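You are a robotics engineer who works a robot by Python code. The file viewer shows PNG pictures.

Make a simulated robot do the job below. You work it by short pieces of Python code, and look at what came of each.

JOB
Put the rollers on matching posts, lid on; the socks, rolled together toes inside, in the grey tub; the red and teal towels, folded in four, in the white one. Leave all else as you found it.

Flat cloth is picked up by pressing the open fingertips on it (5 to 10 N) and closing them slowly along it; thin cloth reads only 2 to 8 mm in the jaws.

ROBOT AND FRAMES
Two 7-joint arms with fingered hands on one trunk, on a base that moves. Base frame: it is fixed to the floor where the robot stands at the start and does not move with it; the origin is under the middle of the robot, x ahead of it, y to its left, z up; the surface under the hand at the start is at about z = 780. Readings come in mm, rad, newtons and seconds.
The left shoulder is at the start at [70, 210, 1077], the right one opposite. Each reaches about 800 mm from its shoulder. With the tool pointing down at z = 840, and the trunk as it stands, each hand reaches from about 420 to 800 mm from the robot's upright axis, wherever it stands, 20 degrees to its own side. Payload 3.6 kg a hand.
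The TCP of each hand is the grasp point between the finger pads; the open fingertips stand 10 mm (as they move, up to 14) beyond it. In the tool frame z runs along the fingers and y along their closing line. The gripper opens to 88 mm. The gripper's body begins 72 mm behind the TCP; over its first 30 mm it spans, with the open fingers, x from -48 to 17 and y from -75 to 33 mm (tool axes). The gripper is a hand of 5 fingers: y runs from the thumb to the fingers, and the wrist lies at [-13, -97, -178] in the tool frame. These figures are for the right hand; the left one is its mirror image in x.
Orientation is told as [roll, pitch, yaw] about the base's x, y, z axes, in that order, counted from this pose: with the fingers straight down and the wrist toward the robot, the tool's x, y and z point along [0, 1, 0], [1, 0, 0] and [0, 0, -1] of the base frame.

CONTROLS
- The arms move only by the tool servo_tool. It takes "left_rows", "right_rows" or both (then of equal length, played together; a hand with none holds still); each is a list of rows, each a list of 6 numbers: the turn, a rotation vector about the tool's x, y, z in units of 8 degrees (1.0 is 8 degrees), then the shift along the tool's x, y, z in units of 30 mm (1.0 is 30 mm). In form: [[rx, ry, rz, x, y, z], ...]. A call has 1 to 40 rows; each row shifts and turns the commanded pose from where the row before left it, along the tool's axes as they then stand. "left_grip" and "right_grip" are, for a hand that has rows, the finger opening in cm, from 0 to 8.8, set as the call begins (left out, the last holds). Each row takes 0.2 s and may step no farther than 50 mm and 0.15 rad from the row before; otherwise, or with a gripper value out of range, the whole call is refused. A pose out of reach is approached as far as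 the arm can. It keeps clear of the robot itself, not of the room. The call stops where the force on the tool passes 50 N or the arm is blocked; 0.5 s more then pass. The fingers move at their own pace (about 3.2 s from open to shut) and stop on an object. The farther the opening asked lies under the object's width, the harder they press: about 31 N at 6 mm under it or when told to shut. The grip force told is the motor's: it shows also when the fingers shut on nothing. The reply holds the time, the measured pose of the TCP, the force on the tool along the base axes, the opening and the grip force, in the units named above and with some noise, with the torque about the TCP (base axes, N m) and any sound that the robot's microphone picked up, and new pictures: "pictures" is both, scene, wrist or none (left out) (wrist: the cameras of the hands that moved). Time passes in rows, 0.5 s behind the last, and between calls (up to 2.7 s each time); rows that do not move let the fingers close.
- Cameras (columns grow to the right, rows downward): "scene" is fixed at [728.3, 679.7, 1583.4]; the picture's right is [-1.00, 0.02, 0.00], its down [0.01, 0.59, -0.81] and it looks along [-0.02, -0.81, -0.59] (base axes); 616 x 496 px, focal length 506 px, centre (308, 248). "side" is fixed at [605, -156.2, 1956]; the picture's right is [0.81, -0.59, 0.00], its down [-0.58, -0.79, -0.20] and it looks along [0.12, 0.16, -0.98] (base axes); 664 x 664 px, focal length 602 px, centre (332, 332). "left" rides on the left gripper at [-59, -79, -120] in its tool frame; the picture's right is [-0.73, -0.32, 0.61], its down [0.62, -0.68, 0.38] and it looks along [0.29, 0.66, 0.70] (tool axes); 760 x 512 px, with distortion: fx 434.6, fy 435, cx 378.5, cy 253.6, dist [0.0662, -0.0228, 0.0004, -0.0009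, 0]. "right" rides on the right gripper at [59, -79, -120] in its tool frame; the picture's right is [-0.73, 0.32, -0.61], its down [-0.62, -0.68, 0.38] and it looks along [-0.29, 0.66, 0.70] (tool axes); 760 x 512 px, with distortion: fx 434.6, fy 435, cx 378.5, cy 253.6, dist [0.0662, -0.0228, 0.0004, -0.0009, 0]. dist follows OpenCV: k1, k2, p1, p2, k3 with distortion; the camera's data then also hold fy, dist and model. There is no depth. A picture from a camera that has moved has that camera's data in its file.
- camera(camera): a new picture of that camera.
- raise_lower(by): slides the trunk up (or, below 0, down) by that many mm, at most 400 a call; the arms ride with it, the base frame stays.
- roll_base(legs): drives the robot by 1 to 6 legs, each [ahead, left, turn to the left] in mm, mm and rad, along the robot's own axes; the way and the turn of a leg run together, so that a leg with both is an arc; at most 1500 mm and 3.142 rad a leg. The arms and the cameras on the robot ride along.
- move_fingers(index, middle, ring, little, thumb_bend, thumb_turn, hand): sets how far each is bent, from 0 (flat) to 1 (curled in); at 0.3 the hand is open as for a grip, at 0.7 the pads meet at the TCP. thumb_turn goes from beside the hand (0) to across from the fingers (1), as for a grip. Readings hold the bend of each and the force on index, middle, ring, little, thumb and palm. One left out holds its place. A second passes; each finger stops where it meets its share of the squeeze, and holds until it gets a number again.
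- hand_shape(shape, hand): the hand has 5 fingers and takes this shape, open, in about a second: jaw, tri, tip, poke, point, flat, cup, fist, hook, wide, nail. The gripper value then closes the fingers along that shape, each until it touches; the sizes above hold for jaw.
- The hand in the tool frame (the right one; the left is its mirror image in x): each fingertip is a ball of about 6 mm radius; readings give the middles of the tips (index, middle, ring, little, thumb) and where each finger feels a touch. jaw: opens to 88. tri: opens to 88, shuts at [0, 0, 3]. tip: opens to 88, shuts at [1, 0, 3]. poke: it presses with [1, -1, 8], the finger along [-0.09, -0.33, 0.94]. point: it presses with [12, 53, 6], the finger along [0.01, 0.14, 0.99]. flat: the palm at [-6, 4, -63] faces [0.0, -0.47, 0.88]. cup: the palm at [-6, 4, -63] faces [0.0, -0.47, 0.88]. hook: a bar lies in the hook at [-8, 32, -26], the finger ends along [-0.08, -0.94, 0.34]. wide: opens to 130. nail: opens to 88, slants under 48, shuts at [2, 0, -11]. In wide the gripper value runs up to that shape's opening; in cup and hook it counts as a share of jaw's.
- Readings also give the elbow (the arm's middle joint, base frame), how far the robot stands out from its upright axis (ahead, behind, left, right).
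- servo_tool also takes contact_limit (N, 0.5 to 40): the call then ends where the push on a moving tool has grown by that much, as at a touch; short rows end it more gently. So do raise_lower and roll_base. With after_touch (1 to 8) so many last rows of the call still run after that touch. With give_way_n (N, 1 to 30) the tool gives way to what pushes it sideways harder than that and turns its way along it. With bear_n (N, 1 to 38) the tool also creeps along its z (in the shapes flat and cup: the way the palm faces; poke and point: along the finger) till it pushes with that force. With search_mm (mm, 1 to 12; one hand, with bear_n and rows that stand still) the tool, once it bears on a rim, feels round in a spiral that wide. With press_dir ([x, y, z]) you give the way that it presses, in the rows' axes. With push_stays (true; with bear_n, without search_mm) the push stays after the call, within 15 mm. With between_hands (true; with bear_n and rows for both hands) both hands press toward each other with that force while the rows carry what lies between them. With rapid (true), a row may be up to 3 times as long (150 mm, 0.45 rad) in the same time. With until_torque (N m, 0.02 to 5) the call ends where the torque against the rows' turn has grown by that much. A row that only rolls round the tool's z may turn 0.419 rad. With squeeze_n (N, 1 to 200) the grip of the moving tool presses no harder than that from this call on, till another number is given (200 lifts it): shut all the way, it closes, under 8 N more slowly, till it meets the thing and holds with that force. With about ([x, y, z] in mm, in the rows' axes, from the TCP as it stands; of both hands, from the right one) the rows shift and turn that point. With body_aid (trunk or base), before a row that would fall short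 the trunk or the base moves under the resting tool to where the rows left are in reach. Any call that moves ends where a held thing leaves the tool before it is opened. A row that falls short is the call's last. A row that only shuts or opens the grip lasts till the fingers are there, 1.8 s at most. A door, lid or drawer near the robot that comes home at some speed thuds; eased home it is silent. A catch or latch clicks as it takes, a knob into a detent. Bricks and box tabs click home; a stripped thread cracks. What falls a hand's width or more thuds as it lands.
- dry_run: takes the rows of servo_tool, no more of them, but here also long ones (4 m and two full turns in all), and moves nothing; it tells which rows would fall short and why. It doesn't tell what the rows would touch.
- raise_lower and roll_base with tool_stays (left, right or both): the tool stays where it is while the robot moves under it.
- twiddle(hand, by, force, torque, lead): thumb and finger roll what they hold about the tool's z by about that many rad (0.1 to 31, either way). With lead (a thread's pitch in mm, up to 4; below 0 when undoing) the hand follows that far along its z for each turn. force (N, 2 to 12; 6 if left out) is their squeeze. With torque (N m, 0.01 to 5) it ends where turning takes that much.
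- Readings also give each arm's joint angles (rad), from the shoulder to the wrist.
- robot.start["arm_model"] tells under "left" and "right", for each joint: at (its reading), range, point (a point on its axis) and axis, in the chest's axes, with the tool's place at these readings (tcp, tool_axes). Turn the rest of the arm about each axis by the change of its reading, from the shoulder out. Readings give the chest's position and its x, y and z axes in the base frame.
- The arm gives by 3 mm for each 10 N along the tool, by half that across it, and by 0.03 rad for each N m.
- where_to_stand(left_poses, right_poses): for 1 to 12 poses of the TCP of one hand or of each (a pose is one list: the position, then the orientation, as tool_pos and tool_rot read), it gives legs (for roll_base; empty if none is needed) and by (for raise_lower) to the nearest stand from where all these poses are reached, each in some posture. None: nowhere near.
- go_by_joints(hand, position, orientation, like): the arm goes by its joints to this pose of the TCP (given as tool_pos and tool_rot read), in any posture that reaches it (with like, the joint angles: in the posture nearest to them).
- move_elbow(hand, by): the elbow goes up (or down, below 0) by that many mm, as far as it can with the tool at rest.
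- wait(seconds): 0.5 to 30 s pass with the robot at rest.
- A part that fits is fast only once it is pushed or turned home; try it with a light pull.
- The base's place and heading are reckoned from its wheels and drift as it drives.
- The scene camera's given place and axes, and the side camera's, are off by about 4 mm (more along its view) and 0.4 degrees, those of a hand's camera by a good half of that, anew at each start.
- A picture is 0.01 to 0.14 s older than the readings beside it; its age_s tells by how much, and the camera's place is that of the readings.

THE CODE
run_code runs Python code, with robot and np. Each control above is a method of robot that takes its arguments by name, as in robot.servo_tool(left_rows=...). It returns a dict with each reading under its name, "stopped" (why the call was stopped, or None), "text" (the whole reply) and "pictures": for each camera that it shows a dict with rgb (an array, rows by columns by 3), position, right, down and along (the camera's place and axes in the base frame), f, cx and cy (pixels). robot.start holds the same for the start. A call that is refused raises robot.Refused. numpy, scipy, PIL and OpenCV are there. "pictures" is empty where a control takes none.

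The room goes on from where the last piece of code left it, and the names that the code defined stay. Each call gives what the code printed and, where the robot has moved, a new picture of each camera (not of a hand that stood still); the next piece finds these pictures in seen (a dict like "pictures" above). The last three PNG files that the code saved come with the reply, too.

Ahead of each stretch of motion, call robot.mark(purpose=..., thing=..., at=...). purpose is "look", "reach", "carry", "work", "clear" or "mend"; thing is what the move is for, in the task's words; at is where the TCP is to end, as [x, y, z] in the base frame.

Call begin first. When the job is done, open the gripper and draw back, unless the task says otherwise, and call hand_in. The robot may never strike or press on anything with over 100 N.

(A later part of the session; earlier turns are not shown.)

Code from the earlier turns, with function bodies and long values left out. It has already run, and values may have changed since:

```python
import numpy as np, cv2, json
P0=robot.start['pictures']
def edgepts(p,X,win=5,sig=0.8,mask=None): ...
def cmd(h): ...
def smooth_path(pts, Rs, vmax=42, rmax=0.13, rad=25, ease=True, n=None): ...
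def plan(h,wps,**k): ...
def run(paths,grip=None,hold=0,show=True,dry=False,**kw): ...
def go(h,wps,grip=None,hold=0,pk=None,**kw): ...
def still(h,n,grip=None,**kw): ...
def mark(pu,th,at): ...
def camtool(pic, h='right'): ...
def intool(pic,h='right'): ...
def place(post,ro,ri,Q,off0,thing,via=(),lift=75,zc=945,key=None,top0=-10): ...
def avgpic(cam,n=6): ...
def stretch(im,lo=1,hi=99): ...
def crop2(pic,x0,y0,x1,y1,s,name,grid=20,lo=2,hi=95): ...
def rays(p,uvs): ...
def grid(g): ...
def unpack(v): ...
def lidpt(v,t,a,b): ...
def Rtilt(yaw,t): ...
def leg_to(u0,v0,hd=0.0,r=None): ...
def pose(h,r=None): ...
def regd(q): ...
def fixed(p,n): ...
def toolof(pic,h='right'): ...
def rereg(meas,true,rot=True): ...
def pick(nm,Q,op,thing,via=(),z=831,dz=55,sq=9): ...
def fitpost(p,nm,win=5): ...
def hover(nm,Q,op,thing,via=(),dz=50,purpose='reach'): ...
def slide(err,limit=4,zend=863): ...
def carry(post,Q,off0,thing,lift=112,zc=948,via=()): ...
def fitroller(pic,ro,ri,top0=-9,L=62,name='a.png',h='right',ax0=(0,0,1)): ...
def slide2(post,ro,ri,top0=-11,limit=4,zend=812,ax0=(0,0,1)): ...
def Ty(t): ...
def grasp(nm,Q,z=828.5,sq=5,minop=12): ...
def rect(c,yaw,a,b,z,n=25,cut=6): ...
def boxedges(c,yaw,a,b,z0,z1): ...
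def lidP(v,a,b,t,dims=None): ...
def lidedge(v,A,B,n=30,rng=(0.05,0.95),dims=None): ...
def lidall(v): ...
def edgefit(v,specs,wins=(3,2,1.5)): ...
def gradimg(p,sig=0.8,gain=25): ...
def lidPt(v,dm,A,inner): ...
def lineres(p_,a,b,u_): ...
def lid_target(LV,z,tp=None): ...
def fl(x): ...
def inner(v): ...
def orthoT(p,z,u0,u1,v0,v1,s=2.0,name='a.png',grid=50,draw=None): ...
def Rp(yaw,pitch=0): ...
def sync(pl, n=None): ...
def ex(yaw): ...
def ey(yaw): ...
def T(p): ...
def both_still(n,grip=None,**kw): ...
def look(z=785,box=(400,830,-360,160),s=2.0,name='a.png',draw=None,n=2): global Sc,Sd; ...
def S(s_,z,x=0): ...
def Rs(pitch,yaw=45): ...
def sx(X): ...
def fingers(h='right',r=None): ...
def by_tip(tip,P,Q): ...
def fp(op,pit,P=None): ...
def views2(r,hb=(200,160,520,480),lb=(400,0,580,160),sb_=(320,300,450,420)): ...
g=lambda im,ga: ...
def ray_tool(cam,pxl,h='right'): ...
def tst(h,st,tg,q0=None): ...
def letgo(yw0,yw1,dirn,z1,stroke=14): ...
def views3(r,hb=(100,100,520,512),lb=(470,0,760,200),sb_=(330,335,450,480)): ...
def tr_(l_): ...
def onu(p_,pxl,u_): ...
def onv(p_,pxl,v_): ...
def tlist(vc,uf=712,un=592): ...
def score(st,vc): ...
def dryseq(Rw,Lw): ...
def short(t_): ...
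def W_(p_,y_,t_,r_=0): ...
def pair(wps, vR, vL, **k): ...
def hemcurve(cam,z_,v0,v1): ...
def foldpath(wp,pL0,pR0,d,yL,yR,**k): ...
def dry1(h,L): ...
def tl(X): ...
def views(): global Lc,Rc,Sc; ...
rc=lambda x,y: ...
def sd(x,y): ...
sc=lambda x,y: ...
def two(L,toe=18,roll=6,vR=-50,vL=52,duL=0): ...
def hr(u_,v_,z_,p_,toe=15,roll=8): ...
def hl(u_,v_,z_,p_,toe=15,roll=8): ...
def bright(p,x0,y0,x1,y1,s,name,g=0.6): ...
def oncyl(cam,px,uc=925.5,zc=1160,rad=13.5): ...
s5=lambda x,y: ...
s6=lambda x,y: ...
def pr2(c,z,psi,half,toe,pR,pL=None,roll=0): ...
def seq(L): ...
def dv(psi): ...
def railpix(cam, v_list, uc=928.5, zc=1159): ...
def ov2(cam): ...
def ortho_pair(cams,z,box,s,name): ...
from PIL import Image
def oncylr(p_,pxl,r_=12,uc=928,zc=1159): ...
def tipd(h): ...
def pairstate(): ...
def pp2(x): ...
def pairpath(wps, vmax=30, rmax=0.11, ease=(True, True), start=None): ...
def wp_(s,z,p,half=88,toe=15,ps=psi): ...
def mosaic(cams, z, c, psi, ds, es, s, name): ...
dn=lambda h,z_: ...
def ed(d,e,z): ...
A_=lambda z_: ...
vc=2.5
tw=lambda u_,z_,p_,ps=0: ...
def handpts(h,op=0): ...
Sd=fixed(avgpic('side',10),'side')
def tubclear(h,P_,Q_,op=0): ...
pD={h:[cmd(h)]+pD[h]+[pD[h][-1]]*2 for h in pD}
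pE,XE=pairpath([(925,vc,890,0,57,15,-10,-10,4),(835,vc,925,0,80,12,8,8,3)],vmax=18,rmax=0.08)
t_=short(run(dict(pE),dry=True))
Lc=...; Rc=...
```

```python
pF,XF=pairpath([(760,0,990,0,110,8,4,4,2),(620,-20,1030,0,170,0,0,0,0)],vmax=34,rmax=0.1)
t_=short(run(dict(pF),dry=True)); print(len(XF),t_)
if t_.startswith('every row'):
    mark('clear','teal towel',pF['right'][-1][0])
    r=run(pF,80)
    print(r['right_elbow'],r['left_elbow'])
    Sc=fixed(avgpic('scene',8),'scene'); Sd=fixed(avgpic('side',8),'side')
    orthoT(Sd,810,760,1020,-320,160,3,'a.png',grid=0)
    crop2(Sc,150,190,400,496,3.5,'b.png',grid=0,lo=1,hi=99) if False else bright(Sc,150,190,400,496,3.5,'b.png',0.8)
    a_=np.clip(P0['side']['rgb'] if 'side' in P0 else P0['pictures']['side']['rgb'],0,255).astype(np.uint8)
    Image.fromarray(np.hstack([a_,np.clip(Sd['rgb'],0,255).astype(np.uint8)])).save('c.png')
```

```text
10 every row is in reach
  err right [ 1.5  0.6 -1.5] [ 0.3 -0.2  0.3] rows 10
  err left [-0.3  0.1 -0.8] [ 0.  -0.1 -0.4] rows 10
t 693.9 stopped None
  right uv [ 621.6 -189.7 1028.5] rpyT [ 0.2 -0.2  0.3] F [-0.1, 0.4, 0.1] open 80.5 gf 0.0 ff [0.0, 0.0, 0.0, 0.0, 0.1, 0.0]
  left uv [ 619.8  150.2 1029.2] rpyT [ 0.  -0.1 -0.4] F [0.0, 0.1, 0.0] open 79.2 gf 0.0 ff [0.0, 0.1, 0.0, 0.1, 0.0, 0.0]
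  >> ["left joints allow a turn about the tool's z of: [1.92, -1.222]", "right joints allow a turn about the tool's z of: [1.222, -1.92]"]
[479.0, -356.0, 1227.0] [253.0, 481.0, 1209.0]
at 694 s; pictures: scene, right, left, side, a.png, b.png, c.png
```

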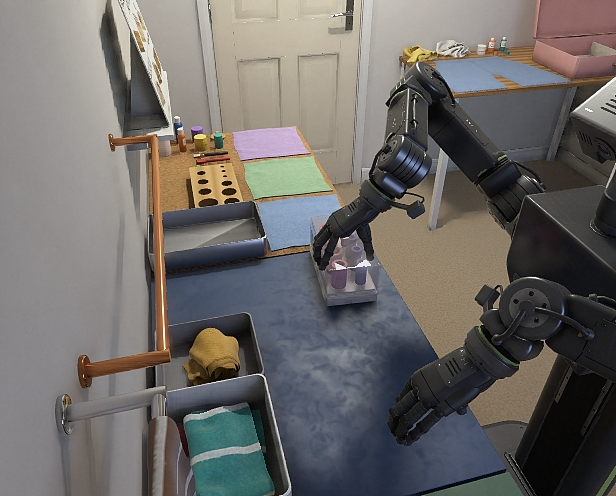

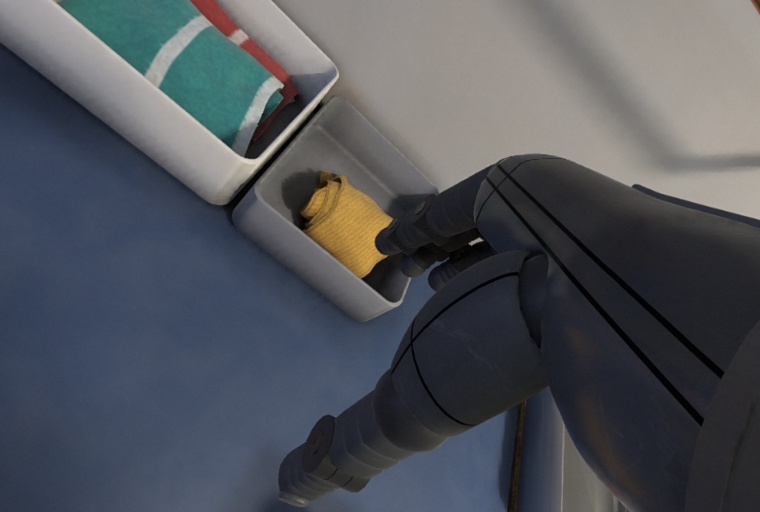

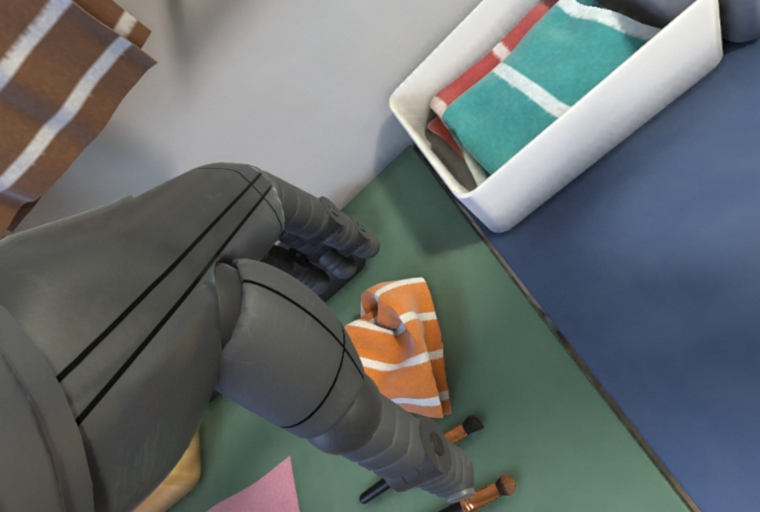

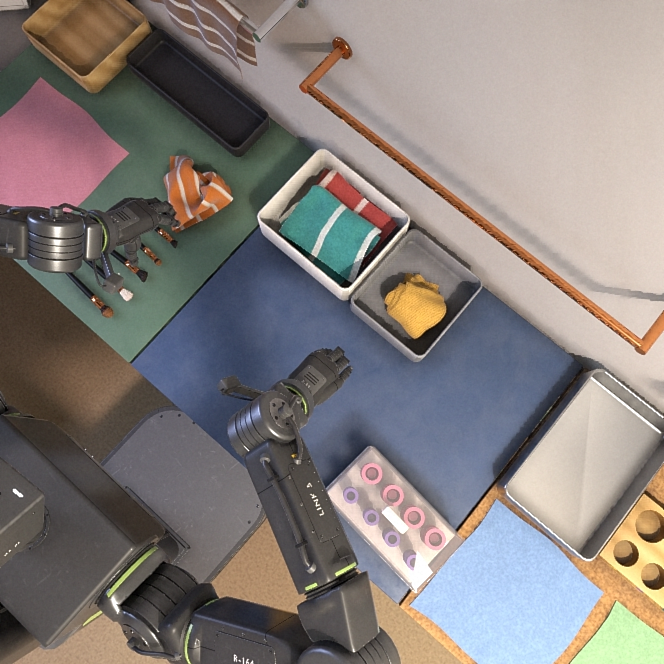

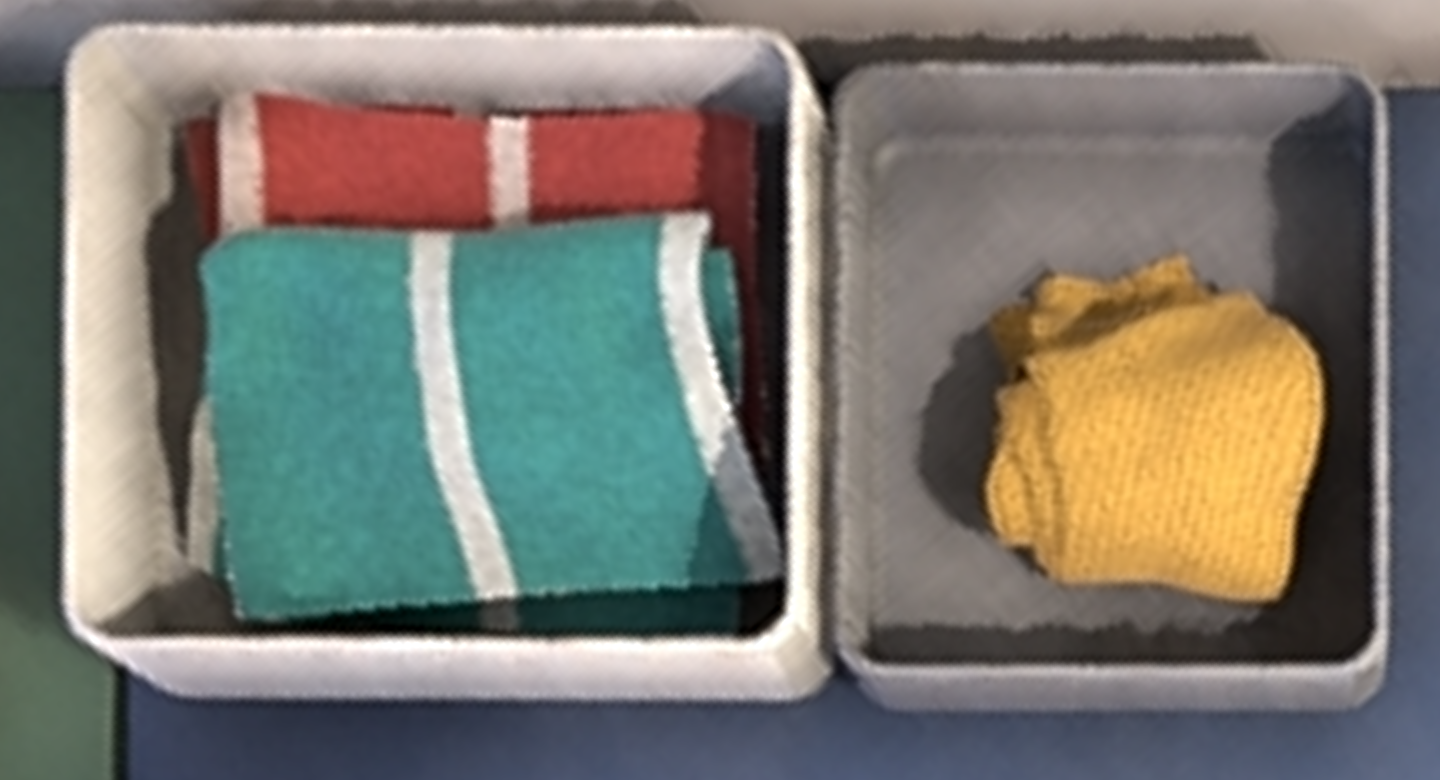

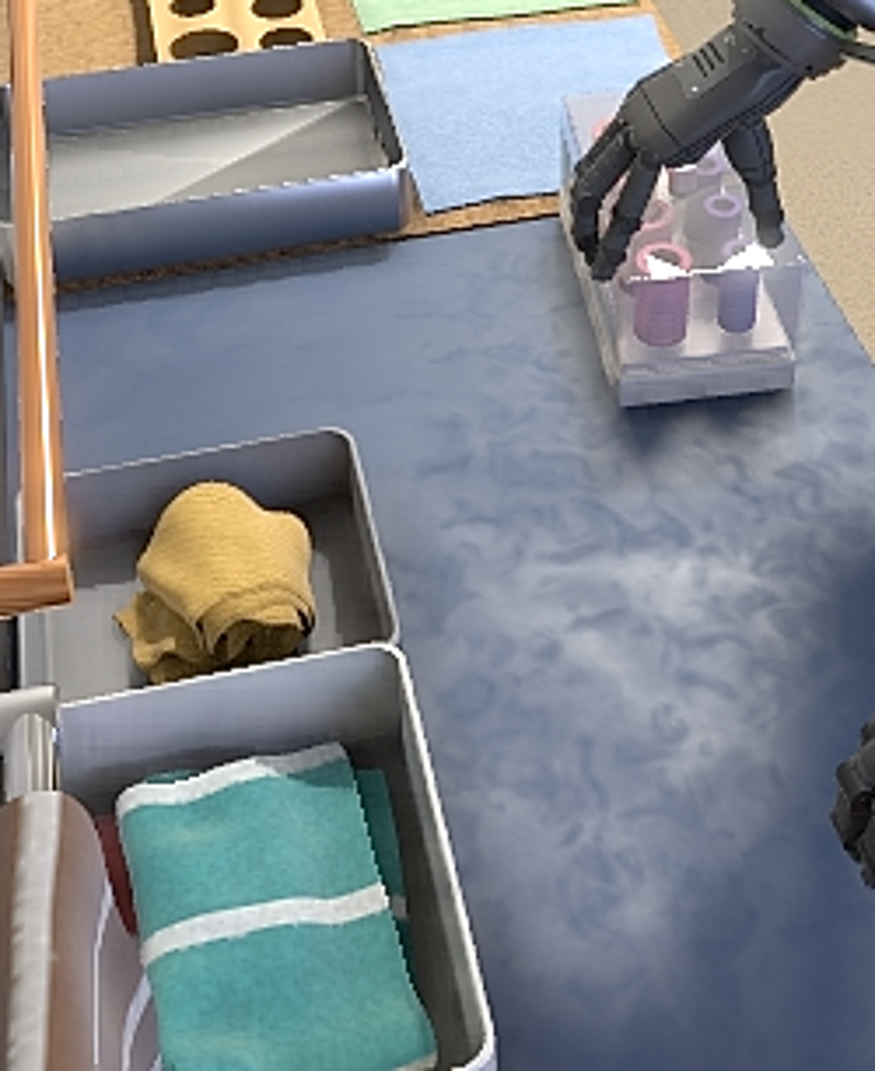

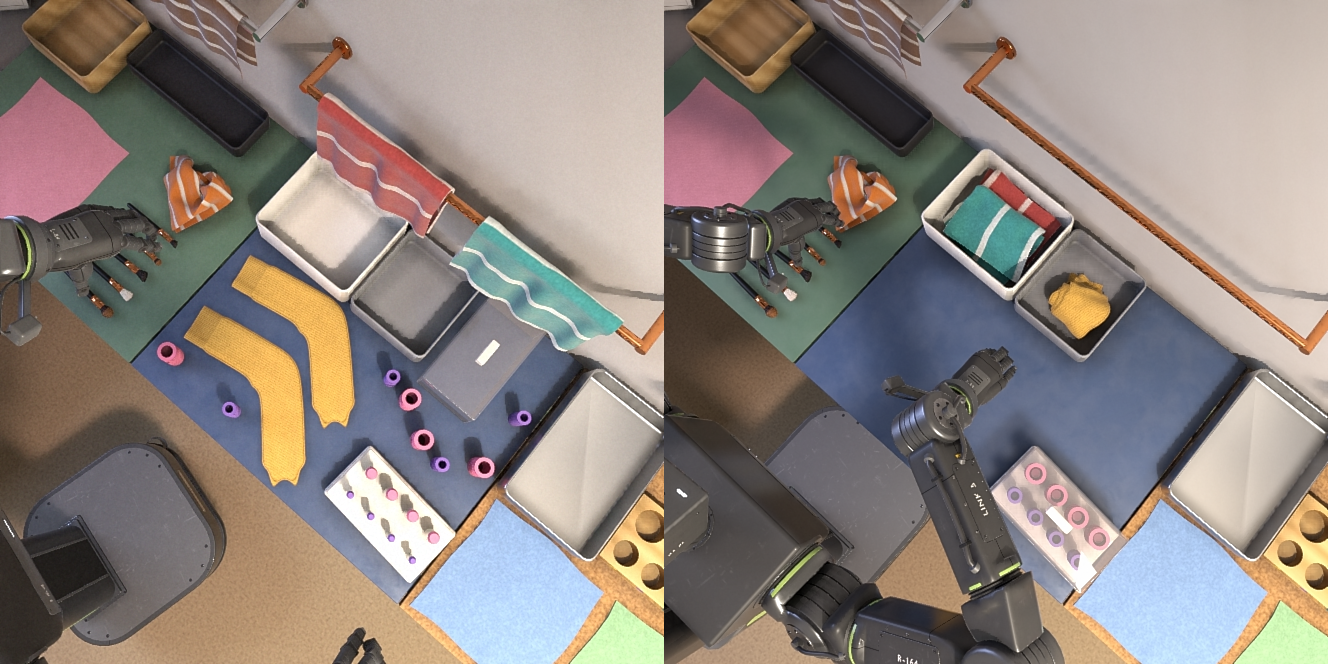

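```python
def st(c): return (P0[c] if c in P0 else P0['pictures'][c])['rgb'].astype(np.float32)
outs=[]
for c,now in (('side',Sd),('scene',Sc)):
    a=cv2.GaussianBlur(st(c),(0,0),1); b=cv2.GaussianBlur(now['rgb'].astype(np.float32),(0,0),1)
    b=b*np.median(a/(b+1e-3),axis=(0,1))
    d=np.clip(np.abs(a-b).max(2)*4,0,255).astype(np.uint8); outs.append(cv2.resize(d,(int(d.shape[1]*800/d.shape[0]),800)))
Image.fromarray(np.hstack(outs)).save('a.png')
bright(Sd,315,435,470,600,6,'b.png',0.8)
s0=dict(Sd); s0['rgb']=st('side'); ortho_pair([s0,Sd],861,(770,1010,-130,140),2.5,'c.png')
```

```text
at 694 s; pictures: a.png, b.png, c.png
```

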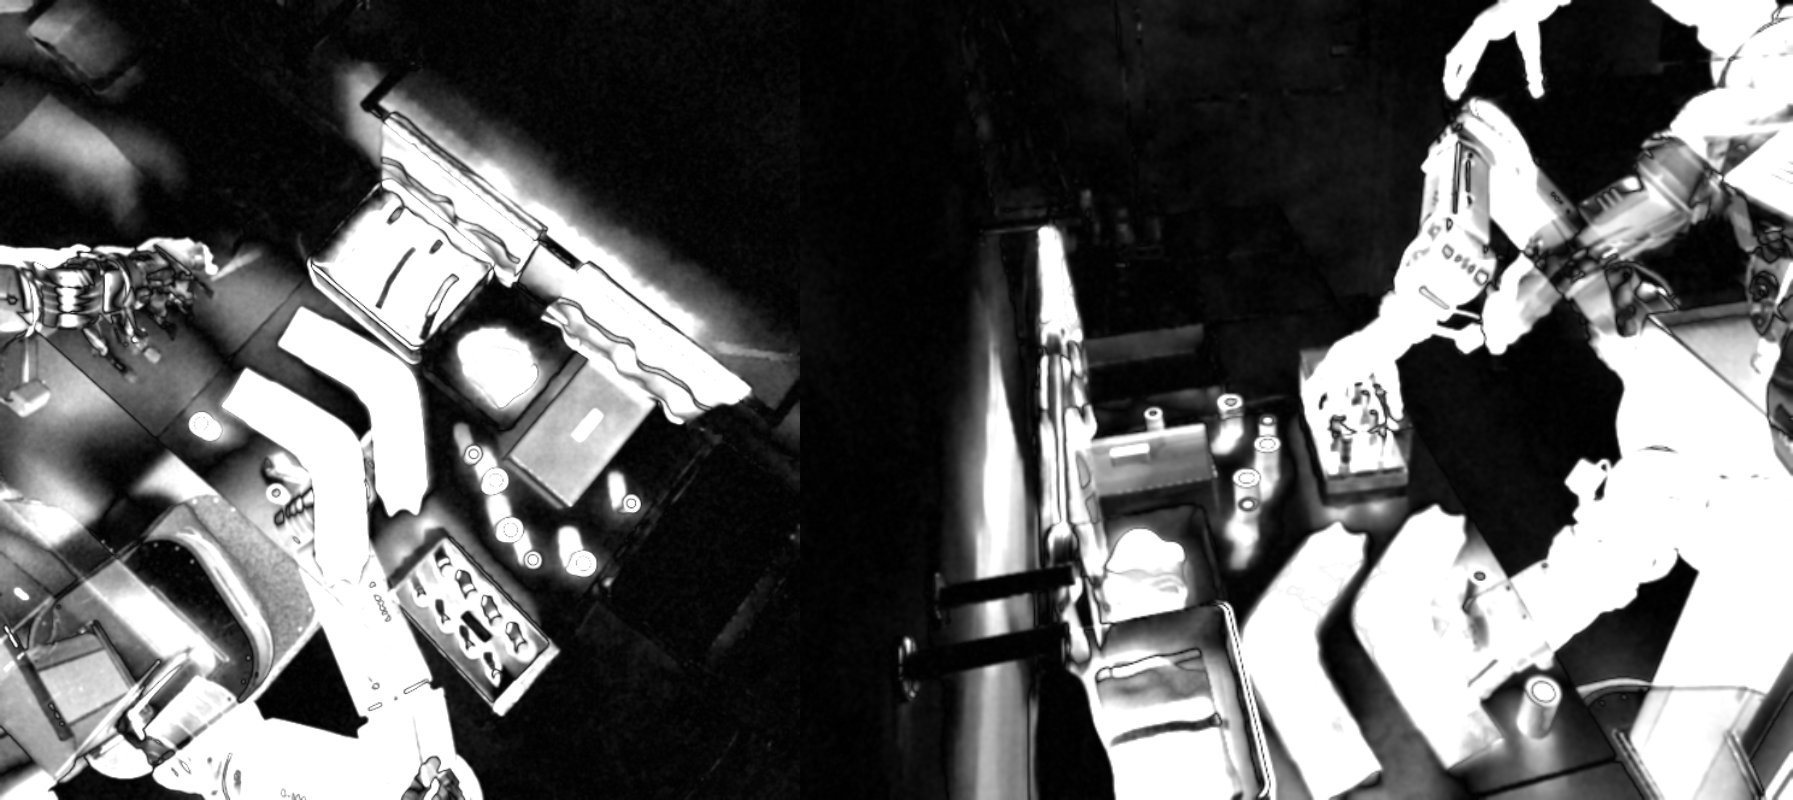

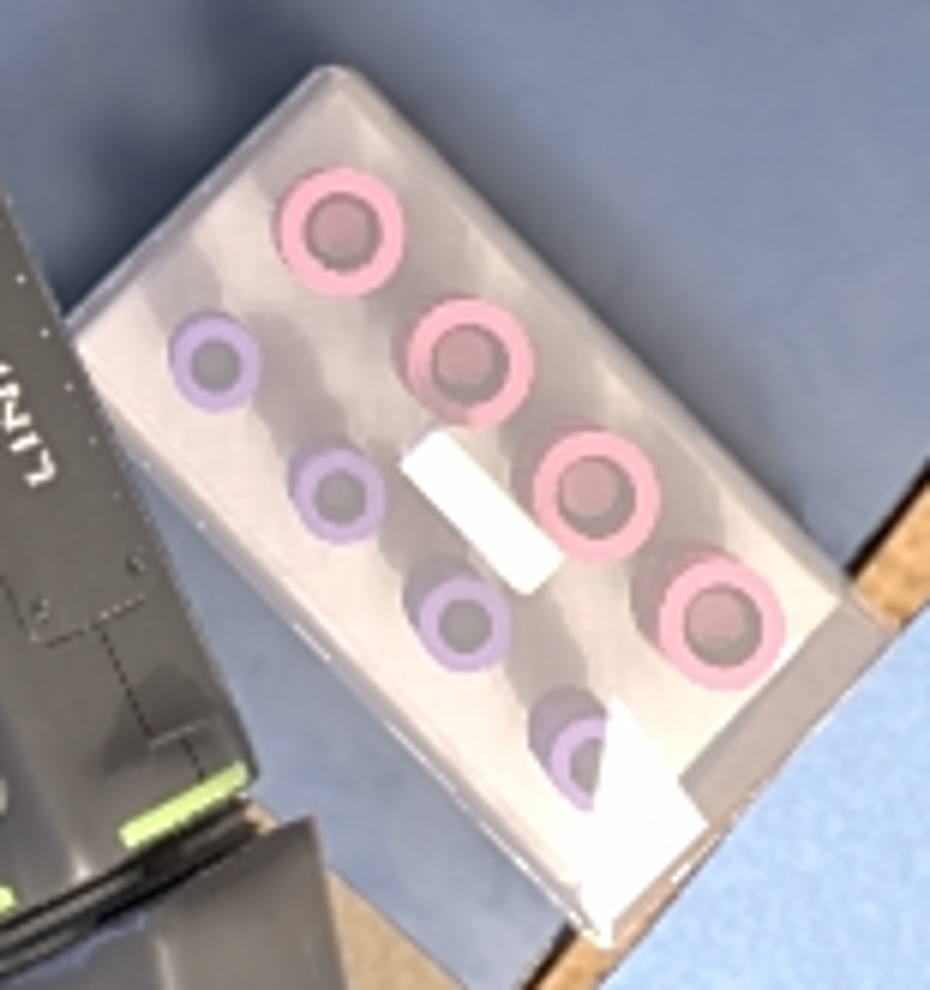

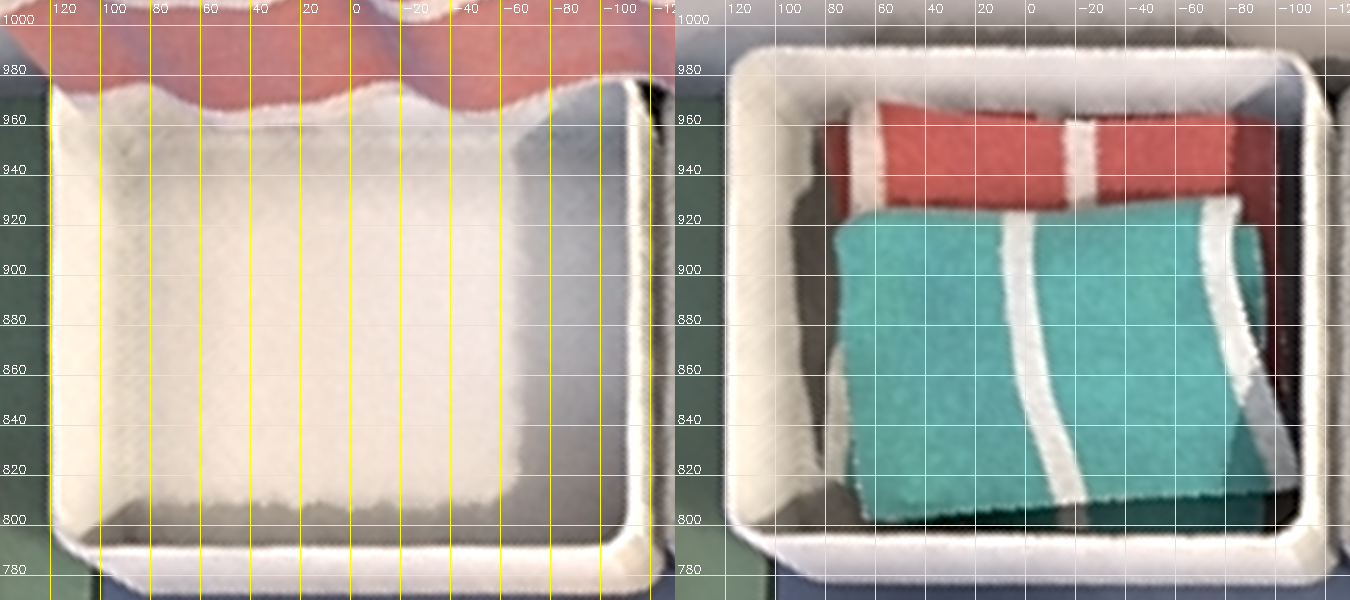

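Request:
hand_in()

```text
Handed in.
```

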